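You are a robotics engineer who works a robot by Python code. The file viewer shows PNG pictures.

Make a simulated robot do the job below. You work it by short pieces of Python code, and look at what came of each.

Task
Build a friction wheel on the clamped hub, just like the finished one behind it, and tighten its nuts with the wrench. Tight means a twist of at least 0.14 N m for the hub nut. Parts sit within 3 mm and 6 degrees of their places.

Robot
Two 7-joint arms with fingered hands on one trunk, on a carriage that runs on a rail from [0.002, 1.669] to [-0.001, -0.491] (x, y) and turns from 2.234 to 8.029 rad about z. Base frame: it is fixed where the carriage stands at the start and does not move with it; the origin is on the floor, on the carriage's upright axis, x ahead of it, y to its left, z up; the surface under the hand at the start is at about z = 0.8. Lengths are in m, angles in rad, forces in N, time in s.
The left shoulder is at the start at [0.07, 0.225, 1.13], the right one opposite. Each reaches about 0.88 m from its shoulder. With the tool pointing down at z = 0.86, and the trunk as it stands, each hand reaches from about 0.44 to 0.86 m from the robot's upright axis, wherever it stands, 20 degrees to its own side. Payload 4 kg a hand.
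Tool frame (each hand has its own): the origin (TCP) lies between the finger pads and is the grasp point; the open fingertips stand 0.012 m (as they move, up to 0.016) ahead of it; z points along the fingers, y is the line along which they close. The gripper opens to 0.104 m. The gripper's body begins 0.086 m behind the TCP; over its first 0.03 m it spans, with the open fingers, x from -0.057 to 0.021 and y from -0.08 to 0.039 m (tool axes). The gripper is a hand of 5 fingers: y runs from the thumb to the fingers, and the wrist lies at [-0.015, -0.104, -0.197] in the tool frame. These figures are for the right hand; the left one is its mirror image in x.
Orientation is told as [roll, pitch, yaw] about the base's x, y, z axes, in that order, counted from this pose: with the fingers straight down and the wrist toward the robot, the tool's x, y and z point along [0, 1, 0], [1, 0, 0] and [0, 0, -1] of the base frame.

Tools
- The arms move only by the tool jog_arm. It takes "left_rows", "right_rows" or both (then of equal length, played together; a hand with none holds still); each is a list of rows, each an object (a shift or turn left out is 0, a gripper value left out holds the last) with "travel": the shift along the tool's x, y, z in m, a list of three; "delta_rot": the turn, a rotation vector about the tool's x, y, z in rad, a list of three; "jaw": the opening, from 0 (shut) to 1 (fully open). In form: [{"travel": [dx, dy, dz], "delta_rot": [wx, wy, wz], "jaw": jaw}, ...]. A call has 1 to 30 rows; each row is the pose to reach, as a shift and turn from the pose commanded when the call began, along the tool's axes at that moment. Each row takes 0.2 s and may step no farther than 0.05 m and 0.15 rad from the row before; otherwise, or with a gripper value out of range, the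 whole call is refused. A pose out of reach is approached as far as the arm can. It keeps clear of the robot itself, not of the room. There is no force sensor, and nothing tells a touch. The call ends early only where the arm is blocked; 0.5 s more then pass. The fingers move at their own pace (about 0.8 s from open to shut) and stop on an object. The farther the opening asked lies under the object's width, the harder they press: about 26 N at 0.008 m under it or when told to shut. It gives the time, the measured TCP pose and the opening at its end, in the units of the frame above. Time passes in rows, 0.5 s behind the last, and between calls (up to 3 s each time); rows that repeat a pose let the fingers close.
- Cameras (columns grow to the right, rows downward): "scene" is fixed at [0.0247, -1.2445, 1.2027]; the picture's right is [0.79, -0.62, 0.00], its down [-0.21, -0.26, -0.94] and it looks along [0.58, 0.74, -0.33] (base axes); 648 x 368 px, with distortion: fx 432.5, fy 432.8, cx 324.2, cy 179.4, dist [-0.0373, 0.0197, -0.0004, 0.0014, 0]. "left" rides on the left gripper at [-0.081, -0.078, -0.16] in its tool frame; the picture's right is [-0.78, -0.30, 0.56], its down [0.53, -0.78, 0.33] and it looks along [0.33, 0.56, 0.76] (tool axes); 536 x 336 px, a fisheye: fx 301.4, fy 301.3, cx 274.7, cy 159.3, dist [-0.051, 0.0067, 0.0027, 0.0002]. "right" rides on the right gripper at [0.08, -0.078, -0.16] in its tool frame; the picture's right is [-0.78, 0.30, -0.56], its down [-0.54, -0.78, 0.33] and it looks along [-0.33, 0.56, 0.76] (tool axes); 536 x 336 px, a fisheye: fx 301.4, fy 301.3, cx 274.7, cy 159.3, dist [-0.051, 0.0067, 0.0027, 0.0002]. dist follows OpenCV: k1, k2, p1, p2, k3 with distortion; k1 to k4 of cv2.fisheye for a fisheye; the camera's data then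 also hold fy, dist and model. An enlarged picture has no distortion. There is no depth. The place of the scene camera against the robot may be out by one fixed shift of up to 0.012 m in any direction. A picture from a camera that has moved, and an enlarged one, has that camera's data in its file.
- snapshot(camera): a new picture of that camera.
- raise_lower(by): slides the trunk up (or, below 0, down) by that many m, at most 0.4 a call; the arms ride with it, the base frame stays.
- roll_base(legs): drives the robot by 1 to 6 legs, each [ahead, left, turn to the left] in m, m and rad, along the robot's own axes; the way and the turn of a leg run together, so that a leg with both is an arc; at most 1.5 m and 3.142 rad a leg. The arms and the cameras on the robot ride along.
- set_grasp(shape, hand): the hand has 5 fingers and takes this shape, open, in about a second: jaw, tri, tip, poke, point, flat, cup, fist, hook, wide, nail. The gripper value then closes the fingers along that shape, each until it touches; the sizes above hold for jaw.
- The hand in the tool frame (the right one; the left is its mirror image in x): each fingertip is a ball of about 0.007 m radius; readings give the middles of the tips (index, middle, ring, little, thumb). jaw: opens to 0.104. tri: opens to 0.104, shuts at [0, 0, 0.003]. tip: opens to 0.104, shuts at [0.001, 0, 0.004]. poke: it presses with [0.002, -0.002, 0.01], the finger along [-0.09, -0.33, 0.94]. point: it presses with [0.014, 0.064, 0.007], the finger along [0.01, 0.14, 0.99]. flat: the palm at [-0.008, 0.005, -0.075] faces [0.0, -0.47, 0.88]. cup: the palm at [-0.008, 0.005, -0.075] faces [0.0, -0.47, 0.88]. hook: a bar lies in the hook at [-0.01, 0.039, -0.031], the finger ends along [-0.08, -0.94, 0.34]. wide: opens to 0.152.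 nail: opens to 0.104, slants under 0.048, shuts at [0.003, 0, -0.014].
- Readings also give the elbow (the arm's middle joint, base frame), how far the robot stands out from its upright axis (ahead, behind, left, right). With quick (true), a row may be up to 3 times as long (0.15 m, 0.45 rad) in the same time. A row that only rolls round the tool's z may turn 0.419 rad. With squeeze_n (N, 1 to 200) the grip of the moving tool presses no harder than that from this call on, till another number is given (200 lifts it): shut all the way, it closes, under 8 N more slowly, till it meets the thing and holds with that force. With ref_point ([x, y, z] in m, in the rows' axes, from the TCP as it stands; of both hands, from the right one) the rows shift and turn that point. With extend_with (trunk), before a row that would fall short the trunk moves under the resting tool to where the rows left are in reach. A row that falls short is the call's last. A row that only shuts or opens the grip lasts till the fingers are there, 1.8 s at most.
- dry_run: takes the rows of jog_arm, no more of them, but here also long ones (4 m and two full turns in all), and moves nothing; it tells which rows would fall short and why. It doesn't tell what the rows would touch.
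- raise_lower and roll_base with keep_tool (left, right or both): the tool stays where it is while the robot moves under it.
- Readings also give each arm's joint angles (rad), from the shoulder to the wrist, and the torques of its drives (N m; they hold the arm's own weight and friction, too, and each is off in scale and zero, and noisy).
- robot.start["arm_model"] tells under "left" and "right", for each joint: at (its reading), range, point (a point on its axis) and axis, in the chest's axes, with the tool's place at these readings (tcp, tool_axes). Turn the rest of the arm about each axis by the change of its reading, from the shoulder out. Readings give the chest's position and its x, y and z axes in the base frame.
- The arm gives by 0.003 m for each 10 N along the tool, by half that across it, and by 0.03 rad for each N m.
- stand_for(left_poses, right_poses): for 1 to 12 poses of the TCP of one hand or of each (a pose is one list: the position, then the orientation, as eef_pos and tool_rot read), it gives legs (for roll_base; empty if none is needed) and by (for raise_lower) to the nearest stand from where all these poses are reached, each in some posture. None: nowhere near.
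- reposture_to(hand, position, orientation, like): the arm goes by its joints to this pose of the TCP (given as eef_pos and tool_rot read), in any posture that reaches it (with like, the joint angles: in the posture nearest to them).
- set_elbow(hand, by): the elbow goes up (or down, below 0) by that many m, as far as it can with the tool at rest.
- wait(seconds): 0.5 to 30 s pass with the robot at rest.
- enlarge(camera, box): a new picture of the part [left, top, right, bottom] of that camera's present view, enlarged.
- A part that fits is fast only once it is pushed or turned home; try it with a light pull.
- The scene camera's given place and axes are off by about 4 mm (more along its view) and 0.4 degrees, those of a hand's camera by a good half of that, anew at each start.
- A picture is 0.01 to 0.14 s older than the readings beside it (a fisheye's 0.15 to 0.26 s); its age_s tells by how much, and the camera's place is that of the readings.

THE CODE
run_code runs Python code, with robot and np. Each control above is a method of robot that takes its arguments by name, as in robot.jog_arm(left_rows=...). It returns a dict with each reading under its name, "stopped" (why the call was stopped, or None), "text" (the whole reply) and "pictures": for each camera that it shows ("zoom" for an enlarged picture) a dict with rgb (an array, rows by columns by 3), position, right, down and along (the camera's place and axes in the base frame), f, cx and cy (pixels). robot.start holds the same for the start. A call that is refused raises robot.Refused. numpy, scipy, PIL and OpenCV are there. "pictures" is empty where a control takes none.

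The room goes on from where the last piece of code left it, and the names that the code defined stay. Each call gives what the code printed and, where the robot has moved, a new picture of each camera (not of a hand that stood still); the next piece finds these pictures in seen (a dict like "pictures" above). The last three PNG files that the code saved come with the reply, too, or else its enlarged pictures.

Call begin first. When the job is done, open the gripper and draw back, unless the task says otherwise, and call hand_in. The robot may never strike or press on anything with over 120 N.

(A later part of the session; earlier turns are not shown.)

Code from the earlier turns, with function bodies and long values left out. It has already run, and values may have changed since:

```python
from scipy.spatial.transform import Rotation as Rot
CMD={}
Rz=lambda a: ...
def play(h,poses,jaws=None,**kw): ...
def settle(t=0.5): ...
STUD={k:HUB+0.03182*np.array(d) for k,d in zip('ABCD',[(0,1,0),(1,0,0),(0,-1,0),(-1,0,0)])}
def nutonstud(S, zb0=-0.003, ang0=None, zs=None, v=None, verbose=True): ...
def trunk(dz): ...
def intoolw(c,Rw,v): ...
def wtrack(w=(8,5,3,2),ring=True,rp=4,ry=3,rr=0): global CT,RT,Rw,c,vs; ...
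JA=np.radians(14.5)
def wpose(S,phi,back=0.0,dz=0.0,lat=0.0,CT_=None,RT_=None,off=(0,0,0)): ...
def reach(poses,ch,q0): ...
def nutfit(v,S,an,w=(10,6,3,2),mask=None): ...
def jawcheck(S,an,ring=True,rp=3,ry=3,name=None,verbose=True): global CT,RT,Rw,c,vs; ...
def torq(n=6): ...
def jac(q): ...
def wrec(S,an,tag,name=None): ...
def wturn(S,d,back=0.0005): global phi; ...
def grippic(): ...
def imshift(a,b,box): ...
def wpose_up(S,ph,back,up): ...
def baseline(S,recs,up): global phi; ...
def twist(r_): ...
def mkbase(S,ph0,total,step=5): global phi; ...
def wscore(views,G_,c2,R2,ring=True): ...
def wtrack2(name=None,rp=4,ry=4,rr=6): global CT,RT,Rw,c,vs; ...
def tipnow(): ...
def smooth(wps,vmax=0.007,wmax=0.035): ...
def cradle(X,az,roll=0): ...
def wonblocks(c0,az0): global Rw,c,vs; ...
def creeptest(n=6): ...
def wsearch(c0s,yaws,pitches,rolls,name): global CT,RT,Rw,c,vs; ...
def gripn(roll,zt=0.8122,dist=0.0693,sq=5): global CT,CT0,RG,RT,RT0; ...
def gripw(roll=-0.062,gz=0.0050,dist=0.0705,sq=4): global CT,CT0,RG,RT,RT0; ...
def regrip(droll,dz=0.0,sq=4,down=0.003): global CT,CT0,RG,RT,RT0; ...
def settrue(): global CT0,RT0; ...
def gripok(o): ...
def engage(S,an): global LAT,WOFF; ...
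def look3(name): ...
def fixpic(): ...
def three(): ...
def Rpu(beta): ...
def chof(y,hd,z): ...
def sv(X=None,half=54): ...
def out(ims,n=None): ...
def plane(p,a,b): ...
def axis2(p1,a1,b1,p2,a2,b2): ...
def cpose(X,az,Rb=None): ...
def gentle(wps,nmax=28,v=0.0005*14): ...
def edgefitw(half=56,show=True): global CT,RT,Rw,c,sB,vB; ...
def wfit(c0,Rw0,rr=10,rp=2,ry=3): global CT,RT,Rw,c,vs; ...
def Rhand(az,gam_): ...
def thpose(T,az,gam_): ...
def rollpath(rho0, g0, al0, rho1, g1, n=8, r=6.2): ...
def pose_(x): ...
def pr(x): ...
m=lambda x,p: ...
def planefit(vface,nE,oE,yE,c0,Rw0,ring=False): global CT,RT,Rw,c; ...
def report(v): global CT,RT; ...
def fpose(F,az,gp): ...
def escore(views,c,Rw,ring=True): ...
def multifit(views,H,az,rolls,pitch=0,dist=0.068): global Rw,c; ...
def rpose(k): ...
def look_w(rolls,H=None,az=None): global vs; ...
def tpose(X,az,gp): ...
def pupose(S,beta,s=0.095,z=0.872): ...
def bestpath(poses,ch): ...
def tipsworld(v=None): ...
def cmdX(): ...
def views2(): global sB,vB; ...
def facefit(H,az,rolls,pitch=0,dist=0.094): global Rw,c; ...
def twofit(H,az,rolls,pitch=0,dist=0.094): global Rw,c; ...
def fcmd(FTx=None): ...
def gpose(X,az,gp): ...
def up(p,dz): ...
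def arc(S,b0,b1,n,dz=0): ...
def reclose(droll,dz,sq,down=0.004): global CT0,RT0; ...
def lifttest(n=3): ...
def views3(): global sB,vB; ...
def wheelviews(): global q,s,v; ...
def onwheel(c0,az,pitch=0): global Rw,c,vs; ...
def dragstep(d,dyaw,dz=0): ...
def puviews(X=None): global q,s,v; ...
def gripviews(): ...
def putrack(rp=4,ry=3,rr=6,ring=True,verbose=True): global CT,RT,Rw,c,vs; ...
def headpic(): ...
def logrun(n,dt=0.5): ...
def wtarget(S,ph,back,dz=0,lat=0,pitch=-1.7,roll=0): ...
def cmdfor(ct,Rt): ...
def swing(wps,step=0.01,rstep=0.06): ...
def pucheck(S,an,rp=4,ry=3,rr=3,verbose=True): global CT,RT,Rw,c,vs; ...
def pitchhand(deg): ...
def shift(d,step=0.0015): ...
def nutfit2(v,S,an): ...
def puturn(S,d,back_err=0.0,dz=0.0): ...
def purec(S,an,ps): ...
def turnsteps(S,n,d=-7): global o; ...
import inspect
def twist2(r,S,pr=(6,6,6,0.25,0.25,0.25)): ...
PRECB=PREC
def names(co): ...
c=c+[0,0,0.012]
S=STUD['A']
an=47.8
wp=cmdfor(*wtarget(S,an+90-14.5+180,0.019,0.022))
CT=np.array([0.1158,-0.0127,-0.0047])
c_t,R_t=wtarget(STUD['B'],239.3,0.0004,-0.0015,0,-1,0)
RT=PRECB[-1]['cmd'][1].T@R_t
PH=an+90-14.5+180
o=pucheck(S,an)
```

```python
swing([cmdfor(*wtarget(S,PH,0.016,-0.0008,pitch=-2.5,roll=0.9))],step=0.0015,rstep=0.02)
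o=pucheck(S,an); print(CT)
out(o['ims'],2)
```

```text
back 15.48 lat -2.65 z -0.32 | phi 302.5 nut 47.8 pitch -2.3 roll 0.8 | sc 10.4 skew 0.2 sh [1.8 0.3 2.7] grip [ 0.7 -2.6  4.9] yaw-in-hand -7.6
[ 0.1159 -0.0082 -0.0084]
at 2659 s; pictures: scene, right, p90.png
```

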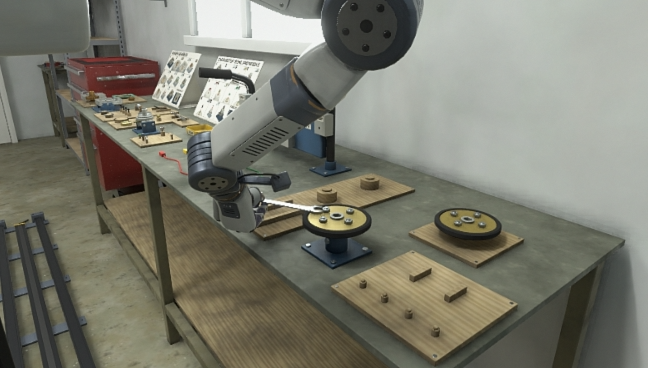

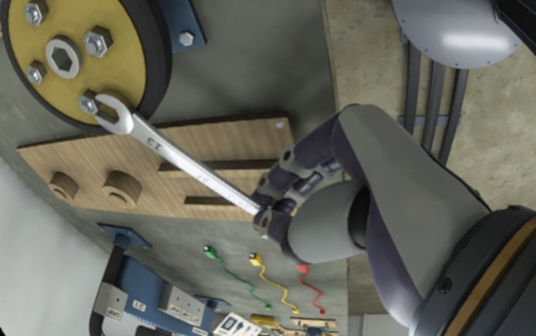

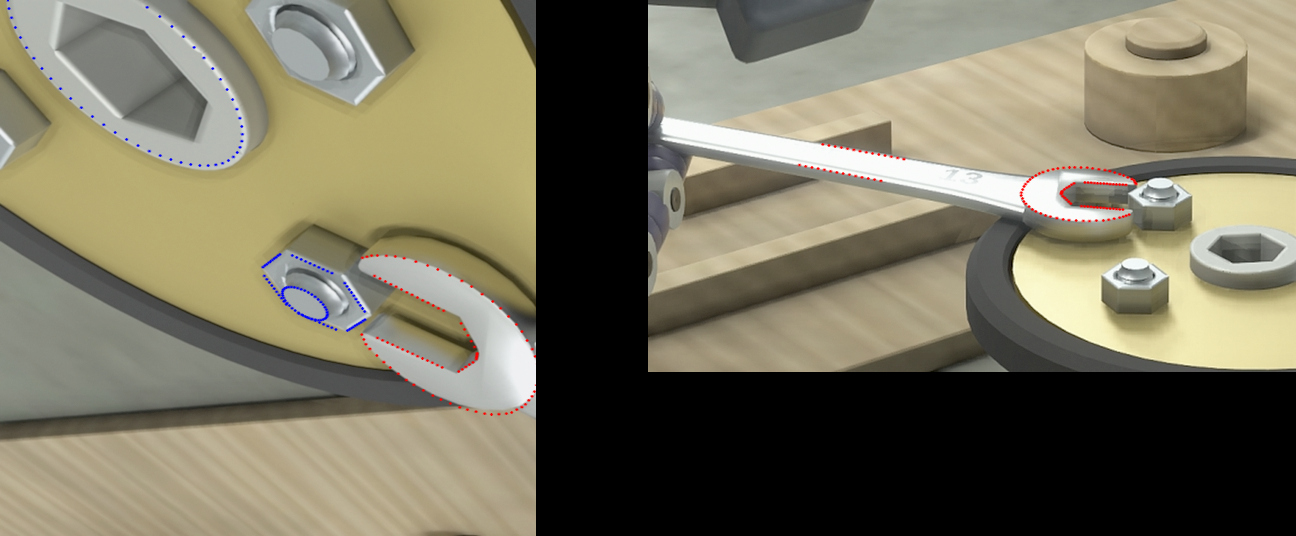

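```python
shift(-o['jl']*o['lat']*0.9+o['ja']*0.0005)
o=pucheck(S,an,rp=2,ry=2)
out(o['ims'],2)
```

```text
back 15.67 lat -2.94 z -0.19 | phi 301.7 nut 47.8 pitch -2.2 roll 0.7 | sc 10.4 skew 0.1 sh [ 1.6 -0.5  1.9] grip [ 0.7 -2.5  5. ] yaw-in-hand -8.5
at 2660 s; pictures: scene, p91.png
```

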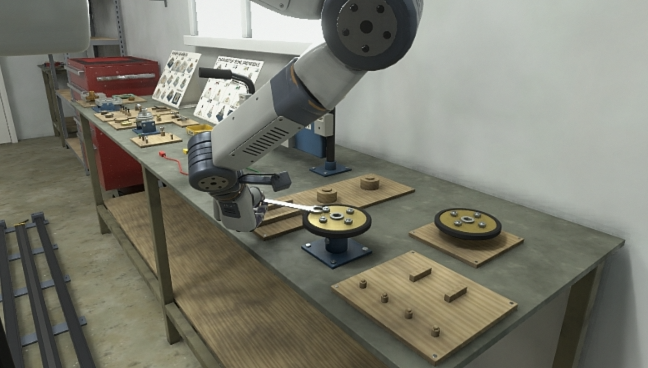

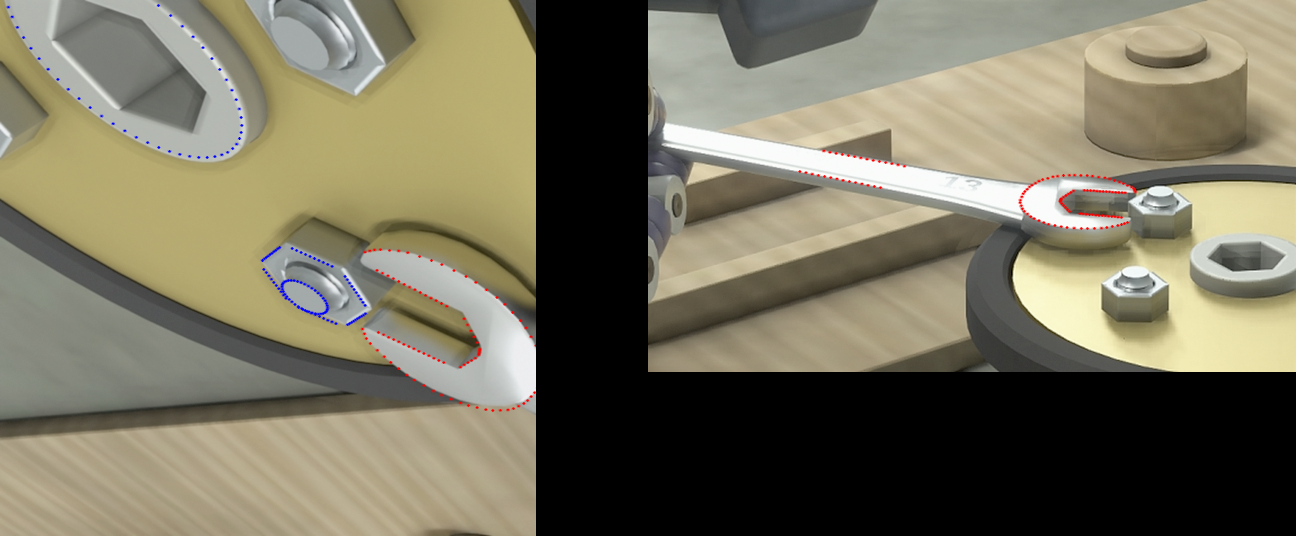

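```python
swing([pitchhand(1.5)],rstep=0.013)
o=pucheck(S,an,rp=2,ry=2)
out(o['ims'],2)
```

```text
back 16.28 lat 2.43 z -0.16 | phi 303.0 nut 47.8 pitch -2.7 roll 1.3 | sc 10.3 skew 0.1 sh [1.2 0.2 1.9] grip [ 1.1 -2.1  6.4] yaw-in-hand -6.7
at 2661 s; pictures: scene, right, p92.png
```

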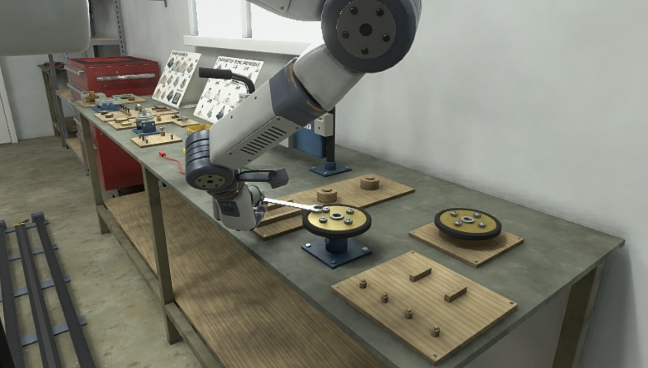

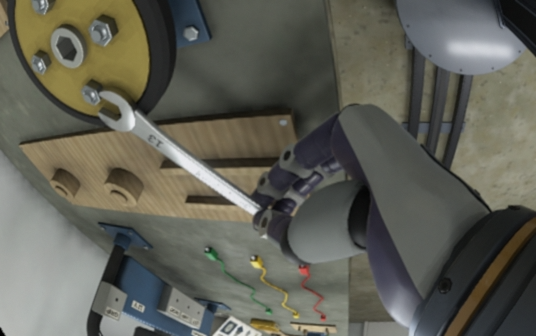

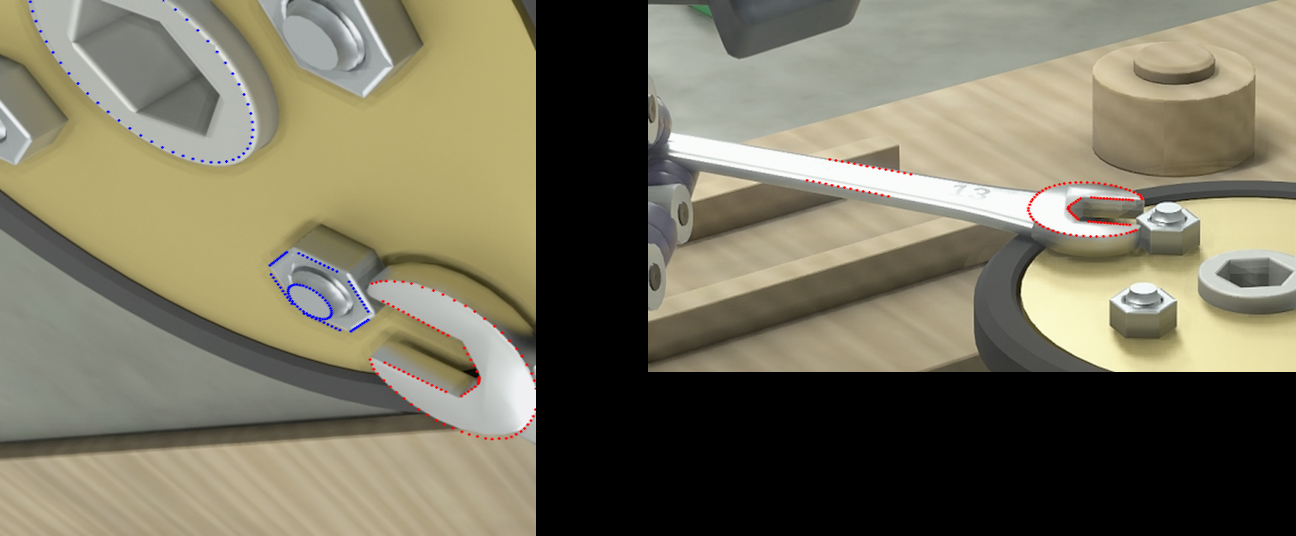

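```python
shift(-o['jl']*o['lat']+o['ja']*0.001)
o=pucheck(S,an,rp=2,ry=2)
out(o['ims'],2)
```

```text
back 15.19 lat -0.65 z -0.33 | phi 303.3 nut 47.8 pitch -3.2 roll 1.4 | sc 10.5 skew 0.1 sh [1.3 0.1 1.8] grip [ 1.1 -2.1  6.6] yaw-in-hand -6.4
at 2663 s; pictures: scene, right, p93.png
```

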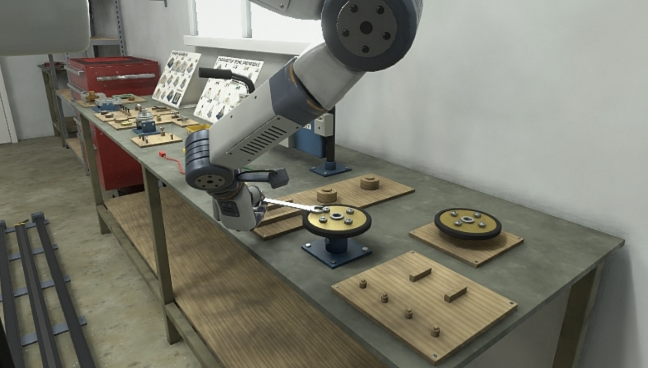

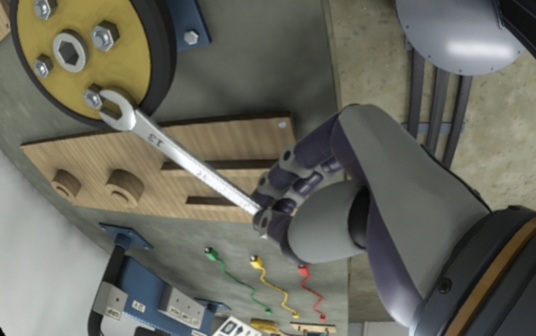

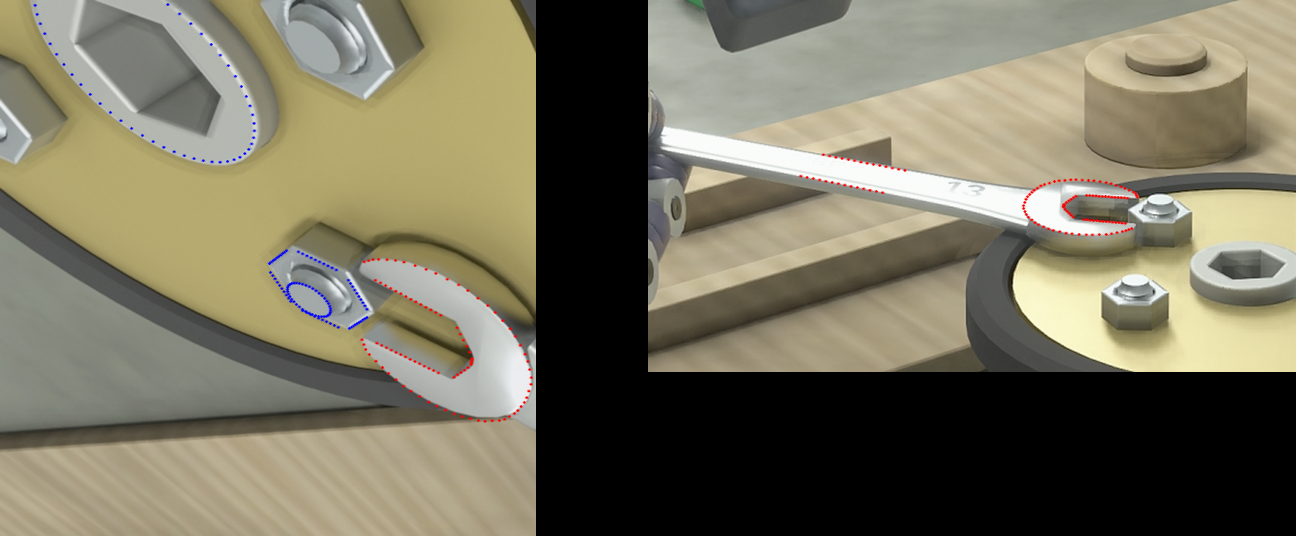

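```python
shift(-o['jl']*o['lat']*0.5+o['ja']*0.0055+np.array([0,0,-0.001]))
o=pucheck(S,an,rp=2,ry=2)
out(o['ims'],2)
```

```text
back 9.14 lat -1.00 z -0.29 | phi 302.6 nut 47.8 pitch -2.8 roll 0.9 | sc 10.2 skew 0.1 sh [1.2 0.7 2. ] grip [ 1.9 -2.7  5.4] yaw-in-hand -7.2
at 2664 s; pictures: scene, right, p94.png
```

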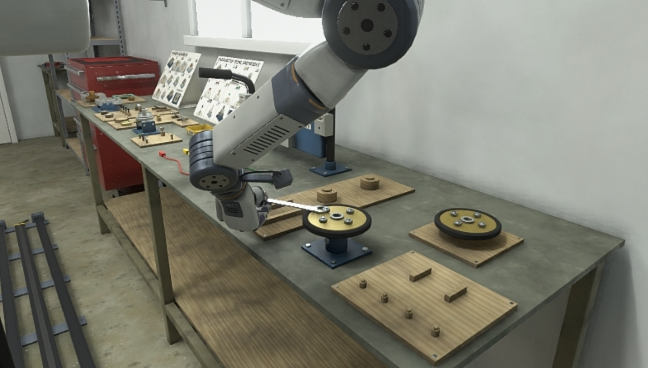

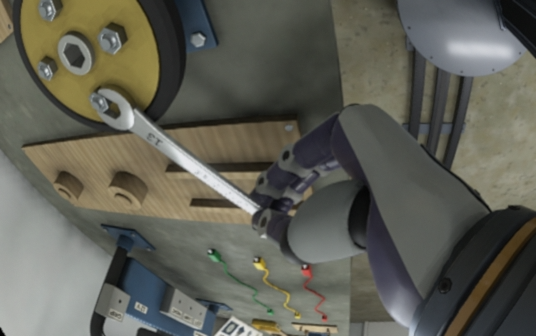

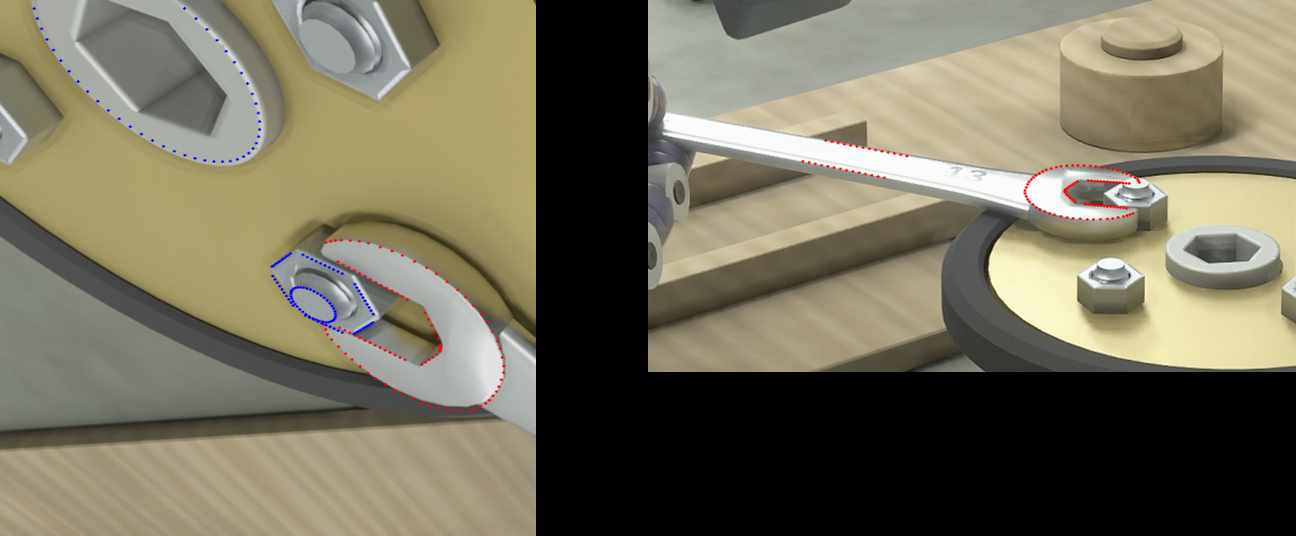

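```python
shift(-o['jl']*o['lat']*0.5+o['ja']*(o['back']-0.0008))
o=pucheck(S,an,rp=2,ry=2)
out(o['ims'],2)
```

```text
back 0.61 lat -0.04 z -1.43 | phi 302.7 nut 47.8 pitch -2.4 roll 0.3 | sc 10.3 skew 0.3 sh [ 1.6 -0.5  1.8] grip [ 1.7 -1.6  7.4] yaw-in-hand -7.1
at 2666 s; pictures: scene, right, p95.png
```

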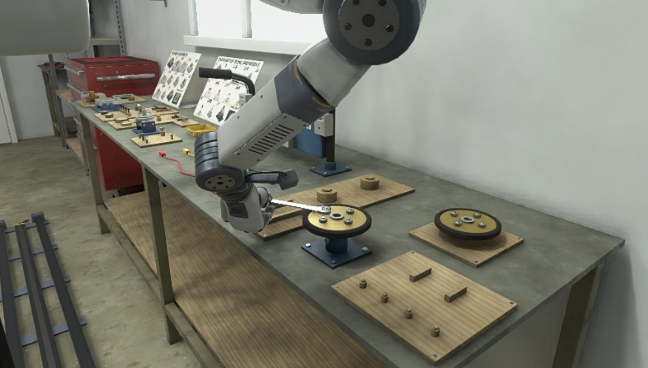

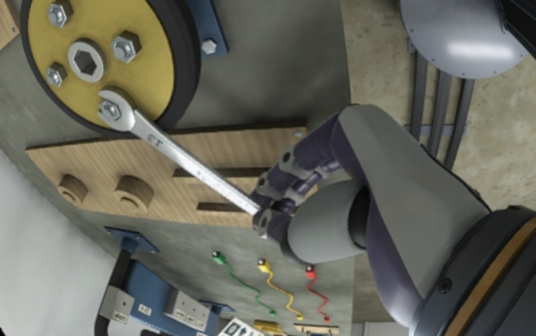

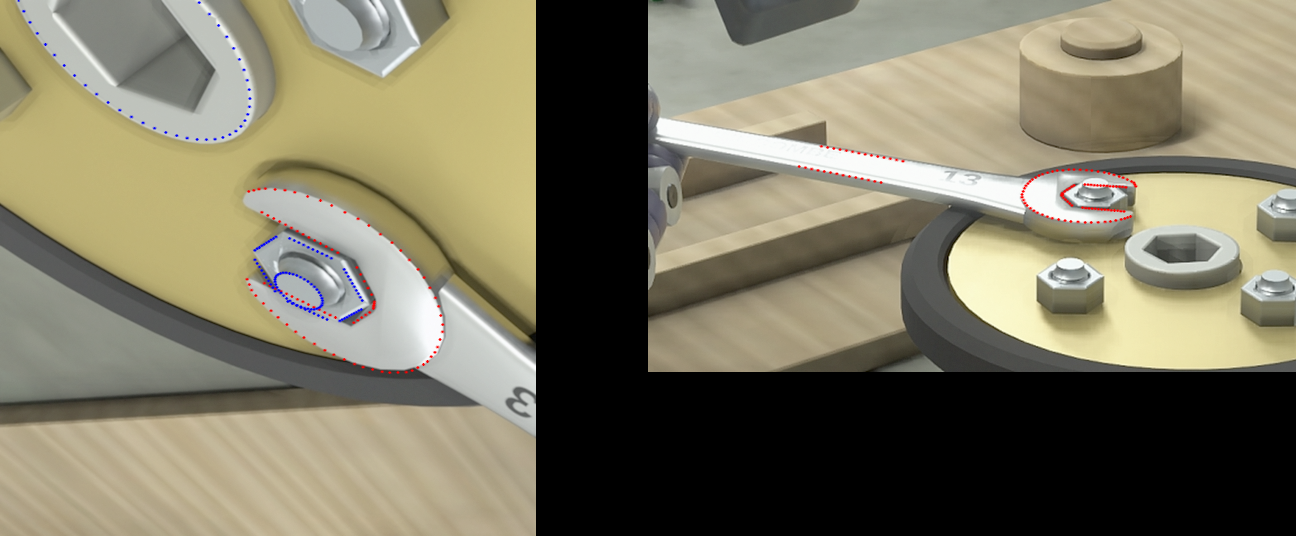

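```python
PREC=[]
o=purec(S,an,[CMD['right']])
turnsteps(S,5)
out(o['ims'],2)
```

```text
back 1.33 lat -0.01 z -1.47 | phi 302.7 nut 47.8 pitch -2.5 roll 0.2 | sc 10.3 skew 0.3 sh [ 1.7 -0.5  1.8] grip [ 1.  -1.7  7.5] yaw-in-hand -7.1
   tau [ 6.48  5.52  2.76  5.26 -0.74 -0.12 -0.13] [[8.1, 3.9, 4.2], [-8.9, 5.1, 2.7], [-0.7, -4.3, 2.0]]
back 1.02 lat -0.04 z -1.42 | phi 295.2 nut 47.2 pitch -2.7 roll -0.4 | sc 10.3 skew 0.3 sh [1.3 0.  1.8] grip [ 1.  -1.5  7.5] yaw-in-hand -7.4
   tau [ 6.92  5.08  3.04  4.97 -0.82 -0.24 -0.13] [[8.1, 3.9, 4.2], [-8.9, 5.1, 2.7], [-0.7, -4.3, 2.0]]
back 0.75 lat 0.09 z -1.61 | phi 288.7 nut 39.7 pitch -2.4 roll -0.6 | sc 10.1 skew 0.4 sh [0.9 0.1 1.2] grip [ 0.9 -1.1  8.1] yaw-in-hand -7.3
   tau [ 7.48  6.07  3.12  3.87 -0.58 -0.74 -0.01] [[8.1, 3.9, 4.2], [-8.9, 5.1, 2.7], [-0.7, -4.3, 2.0]]
back 0.60 lat 0.16 z -1.56 | phi 280.5 nut 33.2 pitch -1.6 roll -0.7 | sc 10.1 skew 0.3 sh [ 1.  -0.7  1.4] grip [ 1.8 -0.5  9.2] yaw-in-hand -8.5
   tau [ 8.04  5.38  3.56  3.83 -0.73 -0.8  -0.06] [[11.1, 3.6, 4.1], [-8.9, 5.2, 3.3], [0.1, -4.8, 1.8]]
back 0.49 lat -0.04 z -1.44 | phi 273.3 nut 25.0 pitch -1.6 roll -1.1 | sc 10.0 skew 0.2 sh [ 0.7 -0.5  1. ] grip [ 1.6 -0.4  9.5] yaw-in-hand -8.7
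   tau [ 8.48  4.46  3.57  4.4  -0.69 -0.52 -0.06] [[7.2, 5.2, 4.3], [-9.3, 5.5, 3.5], [-0.6, -5.1, 2.5]]
back 0.47 lat -0.08 z -1.35 | phi 266.7 nut 17.8 pitch -1.7 roll -0.8 | sc 9.9 skew 0.1 sh [ 1.8 -0.1  2.5] grip [ 2.1 -0.3 10. ] yaw-in-hand -8.4
   tau [ 9.15  4.16  3.8   4.11 -0.76 -0.6  -0.1 ] [[9.0, 4.0, 4.4], [-10.3, 5.4, 3.3], [-0.6, -5.1, 2.5]]
CHECK
at 2688 s; pictures: scene, right, p96.png
```

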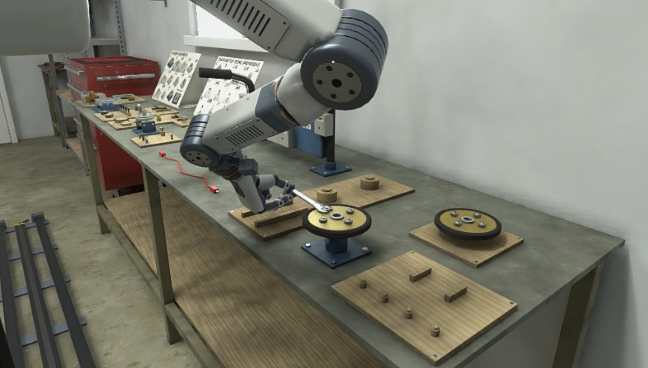

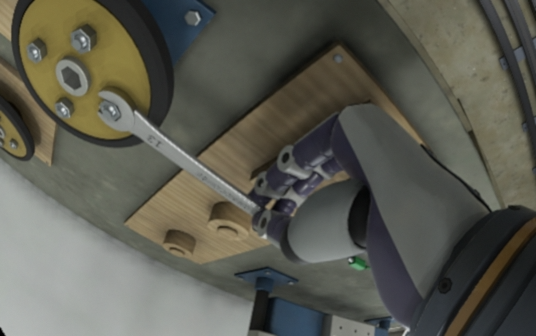

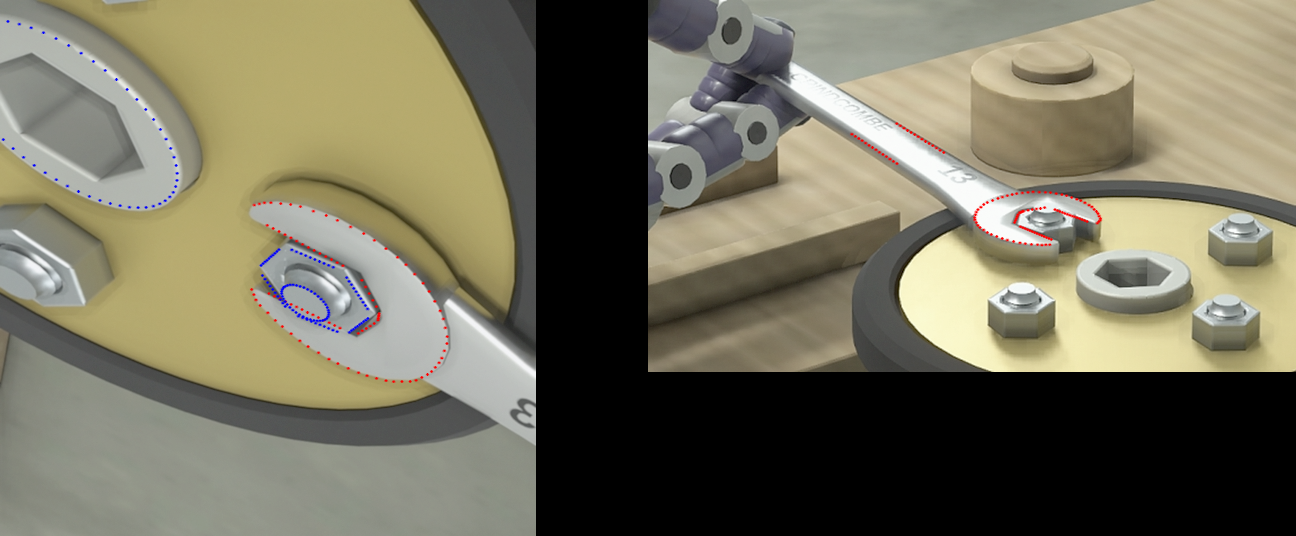

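```python
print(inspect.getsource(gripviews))
g=gripviews(); print(type(g))
try: out(g,2)
except Exception as ex: print(ex)
```

```text
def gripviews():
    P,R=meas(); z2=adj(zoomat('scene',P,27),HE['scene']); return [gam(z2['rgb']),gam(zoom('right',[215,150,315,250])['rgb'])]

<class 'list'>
at 2688 s; pictures: p97.png
```

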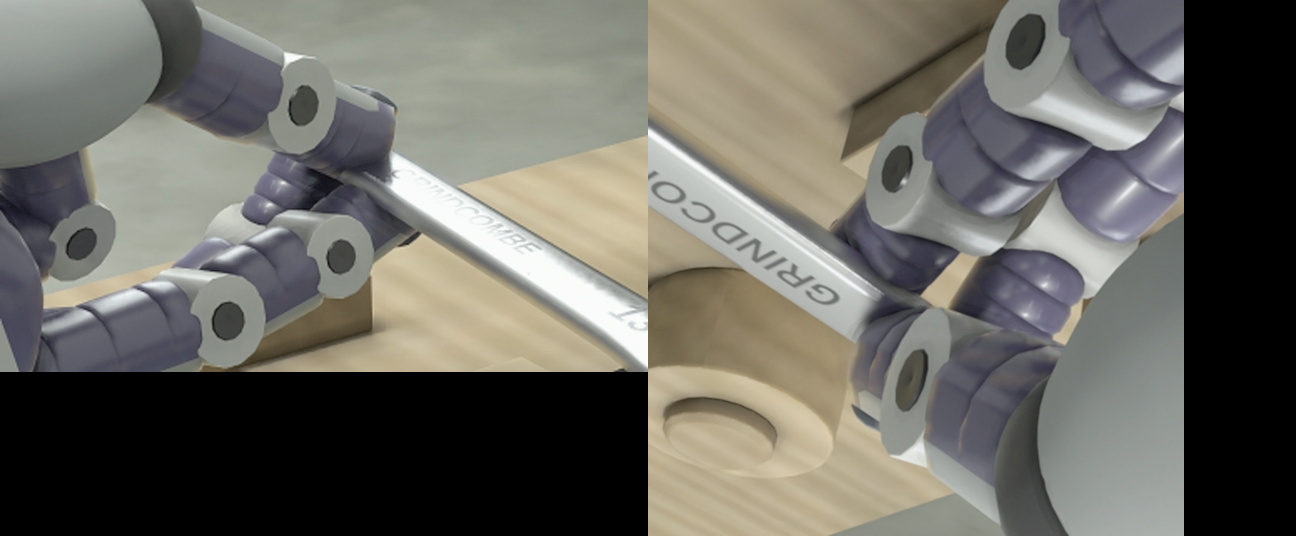

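```python
def turnsteps(S,n,d=-7):
    global o
    for k in range(n):
        ps=puturn(S,d,np.clip(o['back']-0.0006,-0.001,0.001)); o=purec(S,(o['ph']+d+14.5-90+7)%60,ps)
        if o['back']>0.003 or o['z']>0.001 or abs(o['lat'])>0.002 or not 0.001<o['grip'][2]<0.012: print('CHECK'); break
turnsteps(S,5)
out(o['ims'],2)
```

```text
back 0.56 lat -0.17 z -1.32 | phi 259.9 nut 11.2 pitch -1.8 roll -0.6 | sc 9.8 skew 0.1 sh [ 0.8 -1.1  1.4] grip [ 0.5 -1.3  9. ] yaw-in-hand -8.0
   tau [10.67  1.08  4.69  4.92 -1.39  0.24 -0.31] [[8.0, 4.4, 4.1], [-14.2, 3.6, 4.2], [-0.9, -6.2, 1.4]]
back 0.56 lat -0.09 z -1.30 | phi 252.7 nut 4.4 pitch -2.0 roll -1.0 | sc 9.7 skew 0.1 sh [ 1.2 -0.7  2. ] grip [ 1.7 -1.9  8.9] yaw-in-hand -8.2
   tau [11.34  1.1   4.96  4.39 -1.42 -0.09 -0.37] [[9.0, 4.2, 4.2], [-6.4, 3.1, 3.2], [0.2, -5.3, 1.8]]
back 0.73 lat -0.19 z -1.36 | phi 245.8 nut 57.2 pitch -2.3 roll -0.4 | sc 10.1 skew 0.2 sh [ 0.8 -0.3  1.2] grip [ 2.1 -2.2  7.9] yaw-in-hand -8.2
   tau [11.06  1.97  4.38  3.78 -0.92 -0.49 -0.21] [[9.0, 4.2, 4.2], [-6.5, 5.6, 4.4], [0.2, -5.3, 1.8]]
back 0.70 lat -0.19 z -1.34 | phi 239.9 nut 50.3 pitch -2.9 roll -0.8 | sc 10.0 skew 0.3 sh [ 0.9 -1.   1.9] grip [ 1.2 -3.4  6. ] yaw-in-hand -7.0
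   tau [11.3   2.28  4.38  3.47 -0.83 -0.54 -0.12] [[9.0, 4.2, 4.2], [-7.5, 4.6, 4.1], [0.2, -5.3, 1.8]]
back 0.77 lat -0.10 z -1.25 | phi 233.8 nut 44.4 pitch -3.1 roll -0.7 | sc 9.9 skew 0.1 sh [ 1.6 -1.4  3. ] grip [ 1.8 -3.7  5.4] yaw-in-hand -6.1
   tau [12.76  1.66  5.14  3.43 -1.25 -0.28 -0.24] [[8.6, 3.2, 4.3], [-8.3, 3.9, 4.8], [0.6, -6.4, 2.1]]
at 2707 s; pictures: scene, right, p98.png
```

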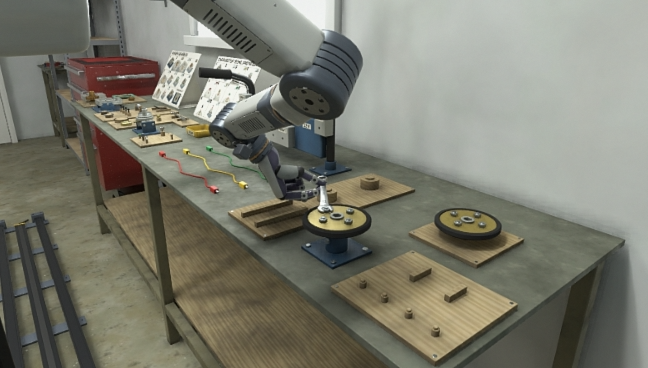

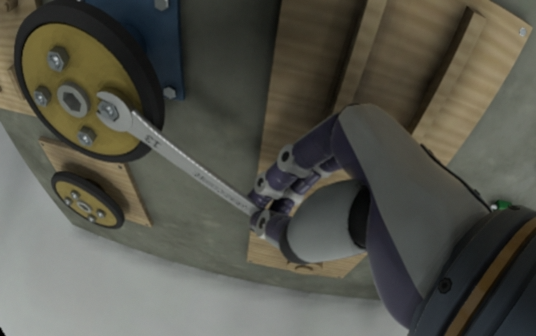

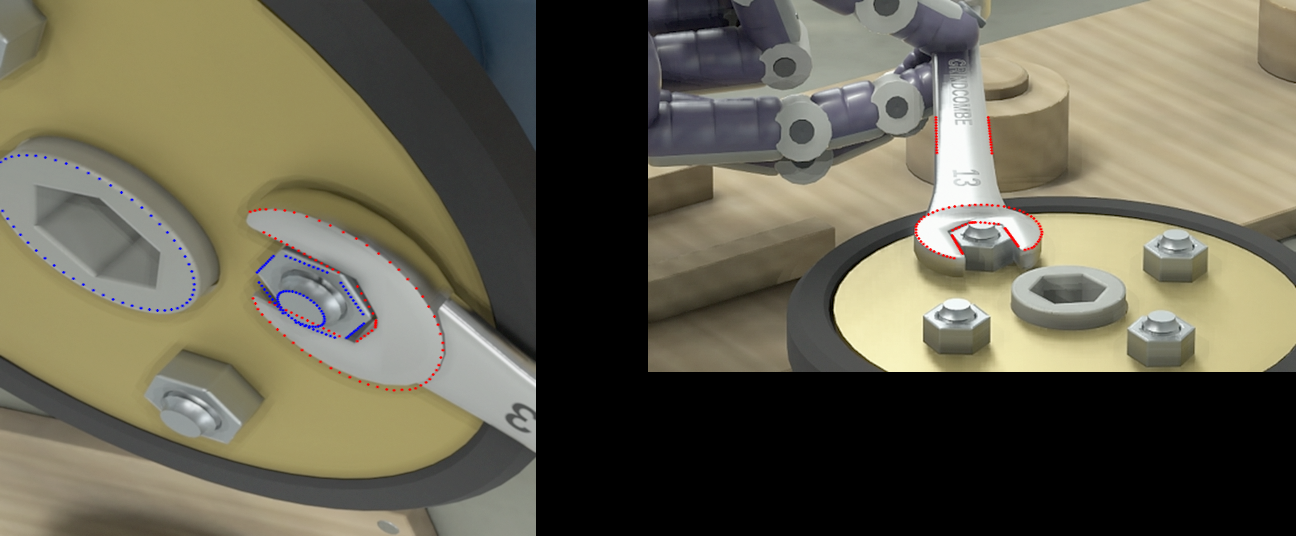

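```python
def liftoff(S,dzz=0.024):
    puturn(S,+3.5)
    shift(-o['ja']*0.004+np.array([0,0,0.002])); trunk(dzz); shift(o['ja']*0.004-np.array([0,0,0.002]))
def baseline(S,recs,dzz=0.024):
    d3=np.array([0,0,dzz]); P,R=recs[0]['cmd']; Q=Rz(np.radians(3))
    swing([(S+Q@(P-S)+d3,Q@R)]); swing([(P+d3,R)],rstep=0.026)
    for i,r in enumerate(recs):
        if i: play('right',[(p+d3,R_) for p,R_ in r['ps']]); settle()
        r['tau0'],q0=torq(4); w_=twist2(r,S); print(round(r['ph'],1),np.abs(q0-r['q']).max().round(3),(r['tau']-r['tau0']).round(2),w_.round(2),'T %.2f'%(0.116*w_[2]+w_[4]-0.008*w_[0]*0))
liftoff(S)
z_,a_,im=nutonstud(S)
baseline(S,PREC[3:])
PRECA=PREC
out([im],1)
```

```text
nut bottom -1.90 mm, angle 37.3, lateral -0.25, score 1.89
280.5 0.011 [ 0.14  1.18  0.08 -1.16  0.09 -0.48  0.08] [ 2.12  0.7   1.1   0.15  0.02 -0.  ] T 0.14
273.3 0.004 [-0.11  0.81 -0.06 -0.35  0.16 -0.14  0.1 ] [ 1.33  0.07  0.26 -0.06 -0.04  0.1 ] T -0.01
266.7 0.002 [ 0.05  0.98 -0.04 -0.57  0.1  -0.25  0.07] [ 1.53  0.06  0.77 -0.02 -0.03  0.05] T 0.06
259.9 0.007 [ 0.99 -1.72  0.67  0.44 -0.59  0.58 -0.22] [-3.41  0.34  0.99  0.13 -0.07 -0.06] T 0.04
252.7 0.016 [ 1.33 -1.38  0.7  -0.02 -0.56  0.35 -0.19] [-3.26  0.28  1.36  0.16  0.06 -0.13] T 0.22
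245.8 0.01 [ 0.33 -0.09  0.03 -0.09 -0.13  0.02 -0.06] [-0.41  0.02  0.38  0.05 -0.03 -0.03] T 0.02
239.9 0.009 [ 0.07  0.52 -0.05 -0.21 -0.07 -0.04  0.02] [ 0.54  0.03  0.7   0.02 -0.09  0.07] T -0.01
233.8 0.01 [ 1.08  0.03  0.48 -0.03 -0.51  0.23 -0.07] [-1.37 -0.39  1.21  0.04 -0.15  0.1 ] T -0.01
at 2748 s; pictures: scene, right, left, p99.png
```

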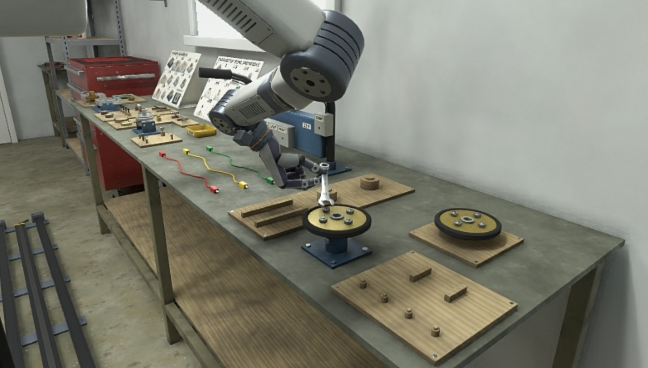

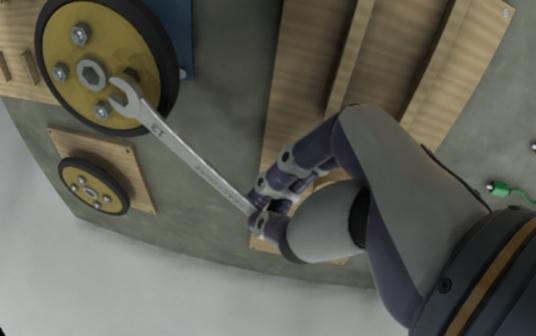

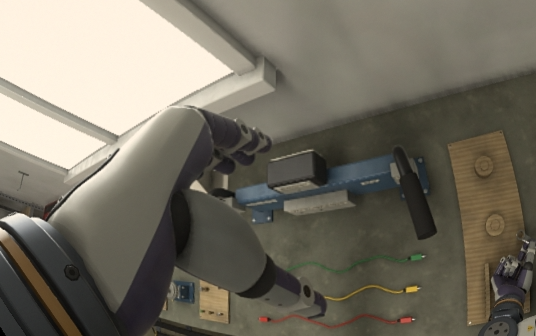

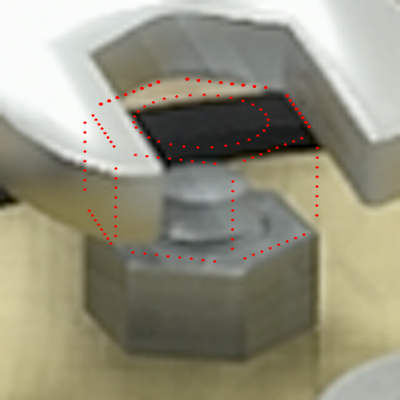

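```python
T_=np.array([torq(1)[0] for k in range(10)]); print(T_.mean(0).round(2),T_.std(0).round(3))
CT=np.array([0.116,0.002,-0.006]); 
RT=Rot.from_rotvec([0,0,np.radians(6)]).as_matrix()@RT
ims=putrack(); print(CT)
out(ims+gripviews(),2)
```

```text
[11.83  1.55  4.55  3.49 -0.74 -0.53 -0.18] [0.161 0.136 0.146 0.166 0.033 0.03  0.023]
c [ 0.4868 -0.6547  0.9025] yaw -129.5 pitch(head up) -1.9 roll(+Y up) -2.4 skew -0.8 grip [ 1.2 -4.5  7.2] tips [[9.8, 4.0, 4.2], [-10.8, 5.0, 4.3], [-0.8, -6.8, 2.2]]
[ 0.1167 -0.0075 -0.0097]
at 2753 s; pictures: scene, p100.png
```

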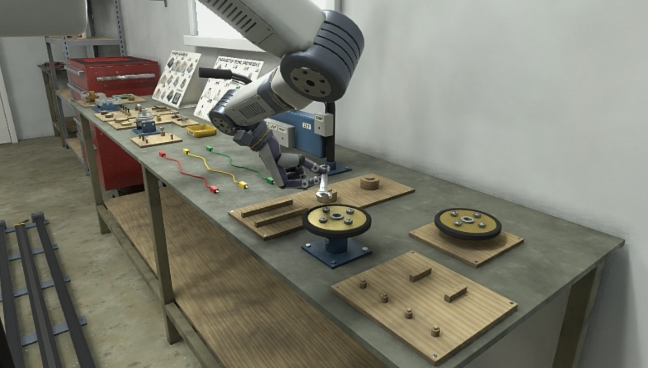

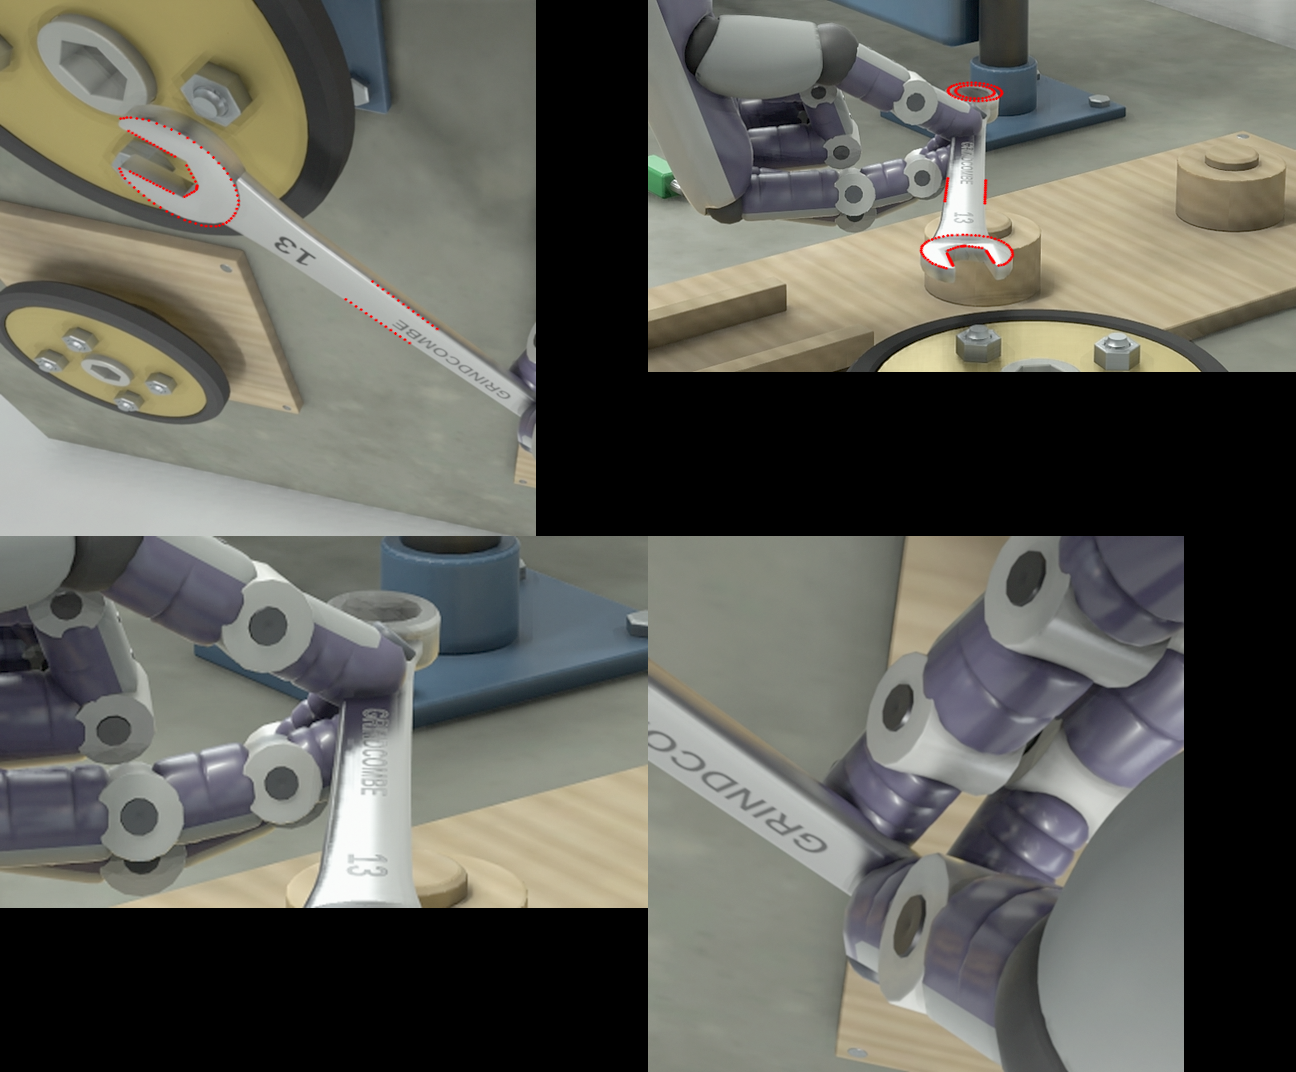

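```python
import time
SIG=np.array([0.15,0.15,0.15,0.15,0.03,0.03,0.03])
def twist3(r,n=4,n0=4,pr=(5,1.5,5,0.1,0.15,0.15),S_=None):
    d=r['tau']-r['tau0']; J=r['J']; sg=SIG*np.sqrt(1/n+1/n0); sg=np.sqrt(sg**2+(SIG*0.1)**2+(0.04*d)**2)
    A=J.T/sg[:,None]; H=A.T@A+np.diag(1/np.array(pr)**2); C=np.linalg.inv(H); w_=C@A.T@(d/sg)
    P,R=r['cmd']; P=P-np.array([0.004,0.002,0.002]); zt=R.T@np.array([0,0,-1.]); rr=R.T@(P-S_); g=np.r_[np.cross(zt,rr),zt]
    return g@w_,np.sqrt(g@C@g),w_,(A@w_-d/sg)
for nm,recs in (('B',PRECB),('A',PRECA[3:])):
    for r in recs:
        T,s_,w_,res=twist3(r,S_=STUD[nm]); print(nm,round(r['ph'],1),'T %.3f +- %.3f'%(T,s_),w_.round(2),res.round(1),'| n=40: %.3f'%twist3(r,40,40,S_=STUD[nm])[1])
t0=time.time(); torq(5); print((time.time()-t0)/5)
```

```text
B 273.7 T 0.016 +- 0.067 [-0.21  0.31 -0.21  0.04  0.04  0.02] [-1.3  0.9  2.   0.2  0.   0.2 -0.3] | n=40: 0.026
B 266.6 T 0.169 +- 0.070 [ 2.11  0.56  1.71  0.   -0.04  0.09] [-0.6  0.   0.9  0.   0.1 -0.1 -0.2] | n=40: 0.036
B 259.8 T 0.266 +- 0.068 [0.16 0.56 2.12 0.06 0.01 0.09] [-0.1  0.3  0.7  0.3  0.2  0.  -0.2] | n=40: 0.030
B 252.7 T 0.287 +- 0.069 [ 0.7   0.14  1.6   0.08  0.09 -0.03] [-0.2  0.8  0.7  0.5  0.   0.2 -0.2] | n=40: 0.033
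B 245.8 T 0.268 +- 0.072 [-3.4   1.47  2.46  0.17 -0.01 -0.05] [-1.4  1.7  3.   1.   0.2  0.3 -0.5] | n=40: 0.038
B 240.1 T 0.262 +- 0.071 [-2.79  0.79  2.53  0.02 -0.04  0.09] [-0.7  0.2  1.1  0.1  0.  -0.1 -0.2] | n=40: 0.036
A 280.5 T 0.139 +- 0.069 [2.13 0.57 1.01 0.14 0.01 0.  ] [ 1.   0.4 -0.1  0.7  0.5  0.2 -0.2] | n=40: 0.037
A 273.3 T -0.020 +- 0.067 [ 1.49  0.07  0.27 -0.06 -0.08  0.12] [ 0.1 -0.7 -0.5 -0.3 -0.1 -0.3  0.1] | n=40: 0.030
A 266.7 T 0.060 +- 0.067 [ 1.61  0.05  0.79 -0.02 -0.05  0.06] [-0.1 -0.3  0.  -0.2 -0.  -0.1 -0. ] | n=40: 0.031
A 259.9 T 0.014 +- 0.071 [-3.41  0.27  0.98  0.12 -0.08 -0.06] [ 0.4  0.4  0.4  0.5  0.5  0.2 -0. ] | n=40: 0.041
A 252.7 T 0.215 +- 0.069 [-3.44  0.2   1.31  0.15  0.1  -0.16] [-0.3  1.3  1.1  1.   0.2  0.4 -0.2] | n=40: 0.036
A 245.8 T 0.022 +- 0.066 [-0.44 -0.03  0.38  0.05 -0.02 -0.04] [-0.5  0.3  0.9  0.2  0.   0.1 -0.1] | n=40: 0.026
A 239.9 T -0.005 +- 0.066 [ 0.64 -0.01  0.75  0.01 -0.11  0.08] [-0.1 -0.3  0.3 -0.3  0.1 -0.1 -0.1] | n=40: 0.027
A 233.8 T 0.004 +- 0.068 [-1.24 -0.44  1.3   0.02 -0.18  0.12] [ 0.1 -0.4  0.3 -0.6  0.3 -0.1 -0. ] | n=40: 0.030
0.705528450012207
at 2756 s; pictures: scene
```

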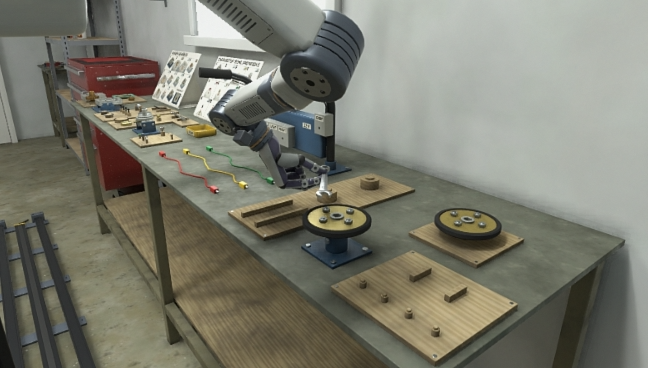

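```python
def nomcmd(ref,Sref,phref,S,ph,back,dz):
    P,R=ref; off=np.array([0.004,0.002,0.0]); Q=Rz(np.radians(ph-phref)); a=np.radians(ph)+JA
    return S+off+Q@(P-off-Sref)-back*np.array([np.cos(a),np.sin(a),0])+[0,0,dz],Q@R
REF=(PRECA[0]['cmd'],STUD['A'].copy(),302.7)
S=STUD['A']
swing([nomcmd(*REF,S,270,0.005,0.024),nomcmd(*REF,S,299.5,0.018,0.024)])
z_,a_,im=nutonstud(S); an=np.degrees(a_)%60
for k in 'BCD': nutonstud(STUD[k])
out([im],1)
```

```text
nut bottom -8.83 mm, angle 43.5, lateral -0.14, score 2.31
nut bottom -8.88 mm, angle 50.7, lateral -0.02, score 2.15
nut bottom -8.86 mm, angle 54.8, lateral -0.05, score 2.20
nut bottom -9.02 mm, angle 59.3, lateral -0.17, score 2.21
at 2761 s; pictures: scene, right, p101.png
```

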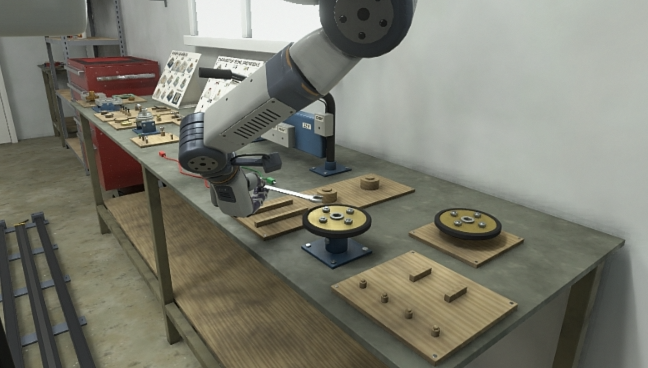

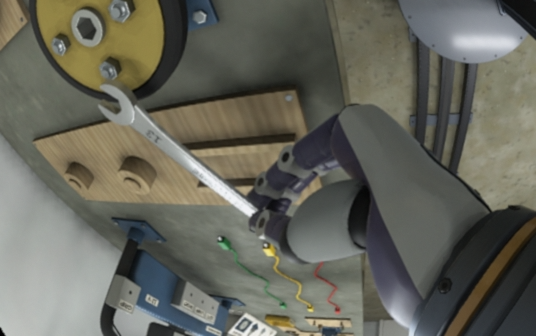

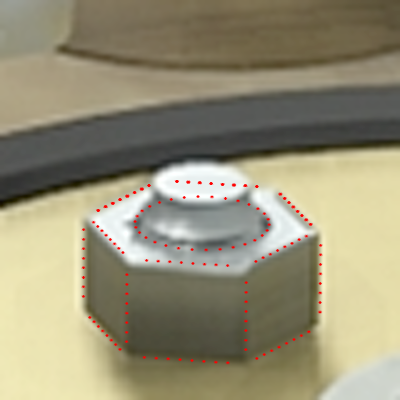

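```python
CTN=np.array([0.1165,-0.008,-0.0065]); 
def resetnom():
    global CT,RT
    c_t,R_t=wtarget(REF[1],REF[2],0.0006,-0.0014,0,-2.4,0.2); RT=REF[0][1].T@R_t; CT=CTN.copy()
PH=an+75.5+180
swing([nomcmd(*REF,S,PH,0.0165,0.024)]); trunk(-0.023); settle()
resetnom(); o=pucheck(S,an); print(CT)
out(o['ims'],2)
```

```text
back 16.27 lat -1.17 z -0.13 | phi 297.7 nut 43.5 pitch -3.8 roll 0.9 | sc 10.4 skew -0.0 sh [1.4 0.2 2.1] grip [ 1.8 -4.2  6.2] yaw-in-hand -8.2
[ 0.1169 -0.0032 -0.0083]
at 2763 s; pictures: scene, right, left, p102.png
```

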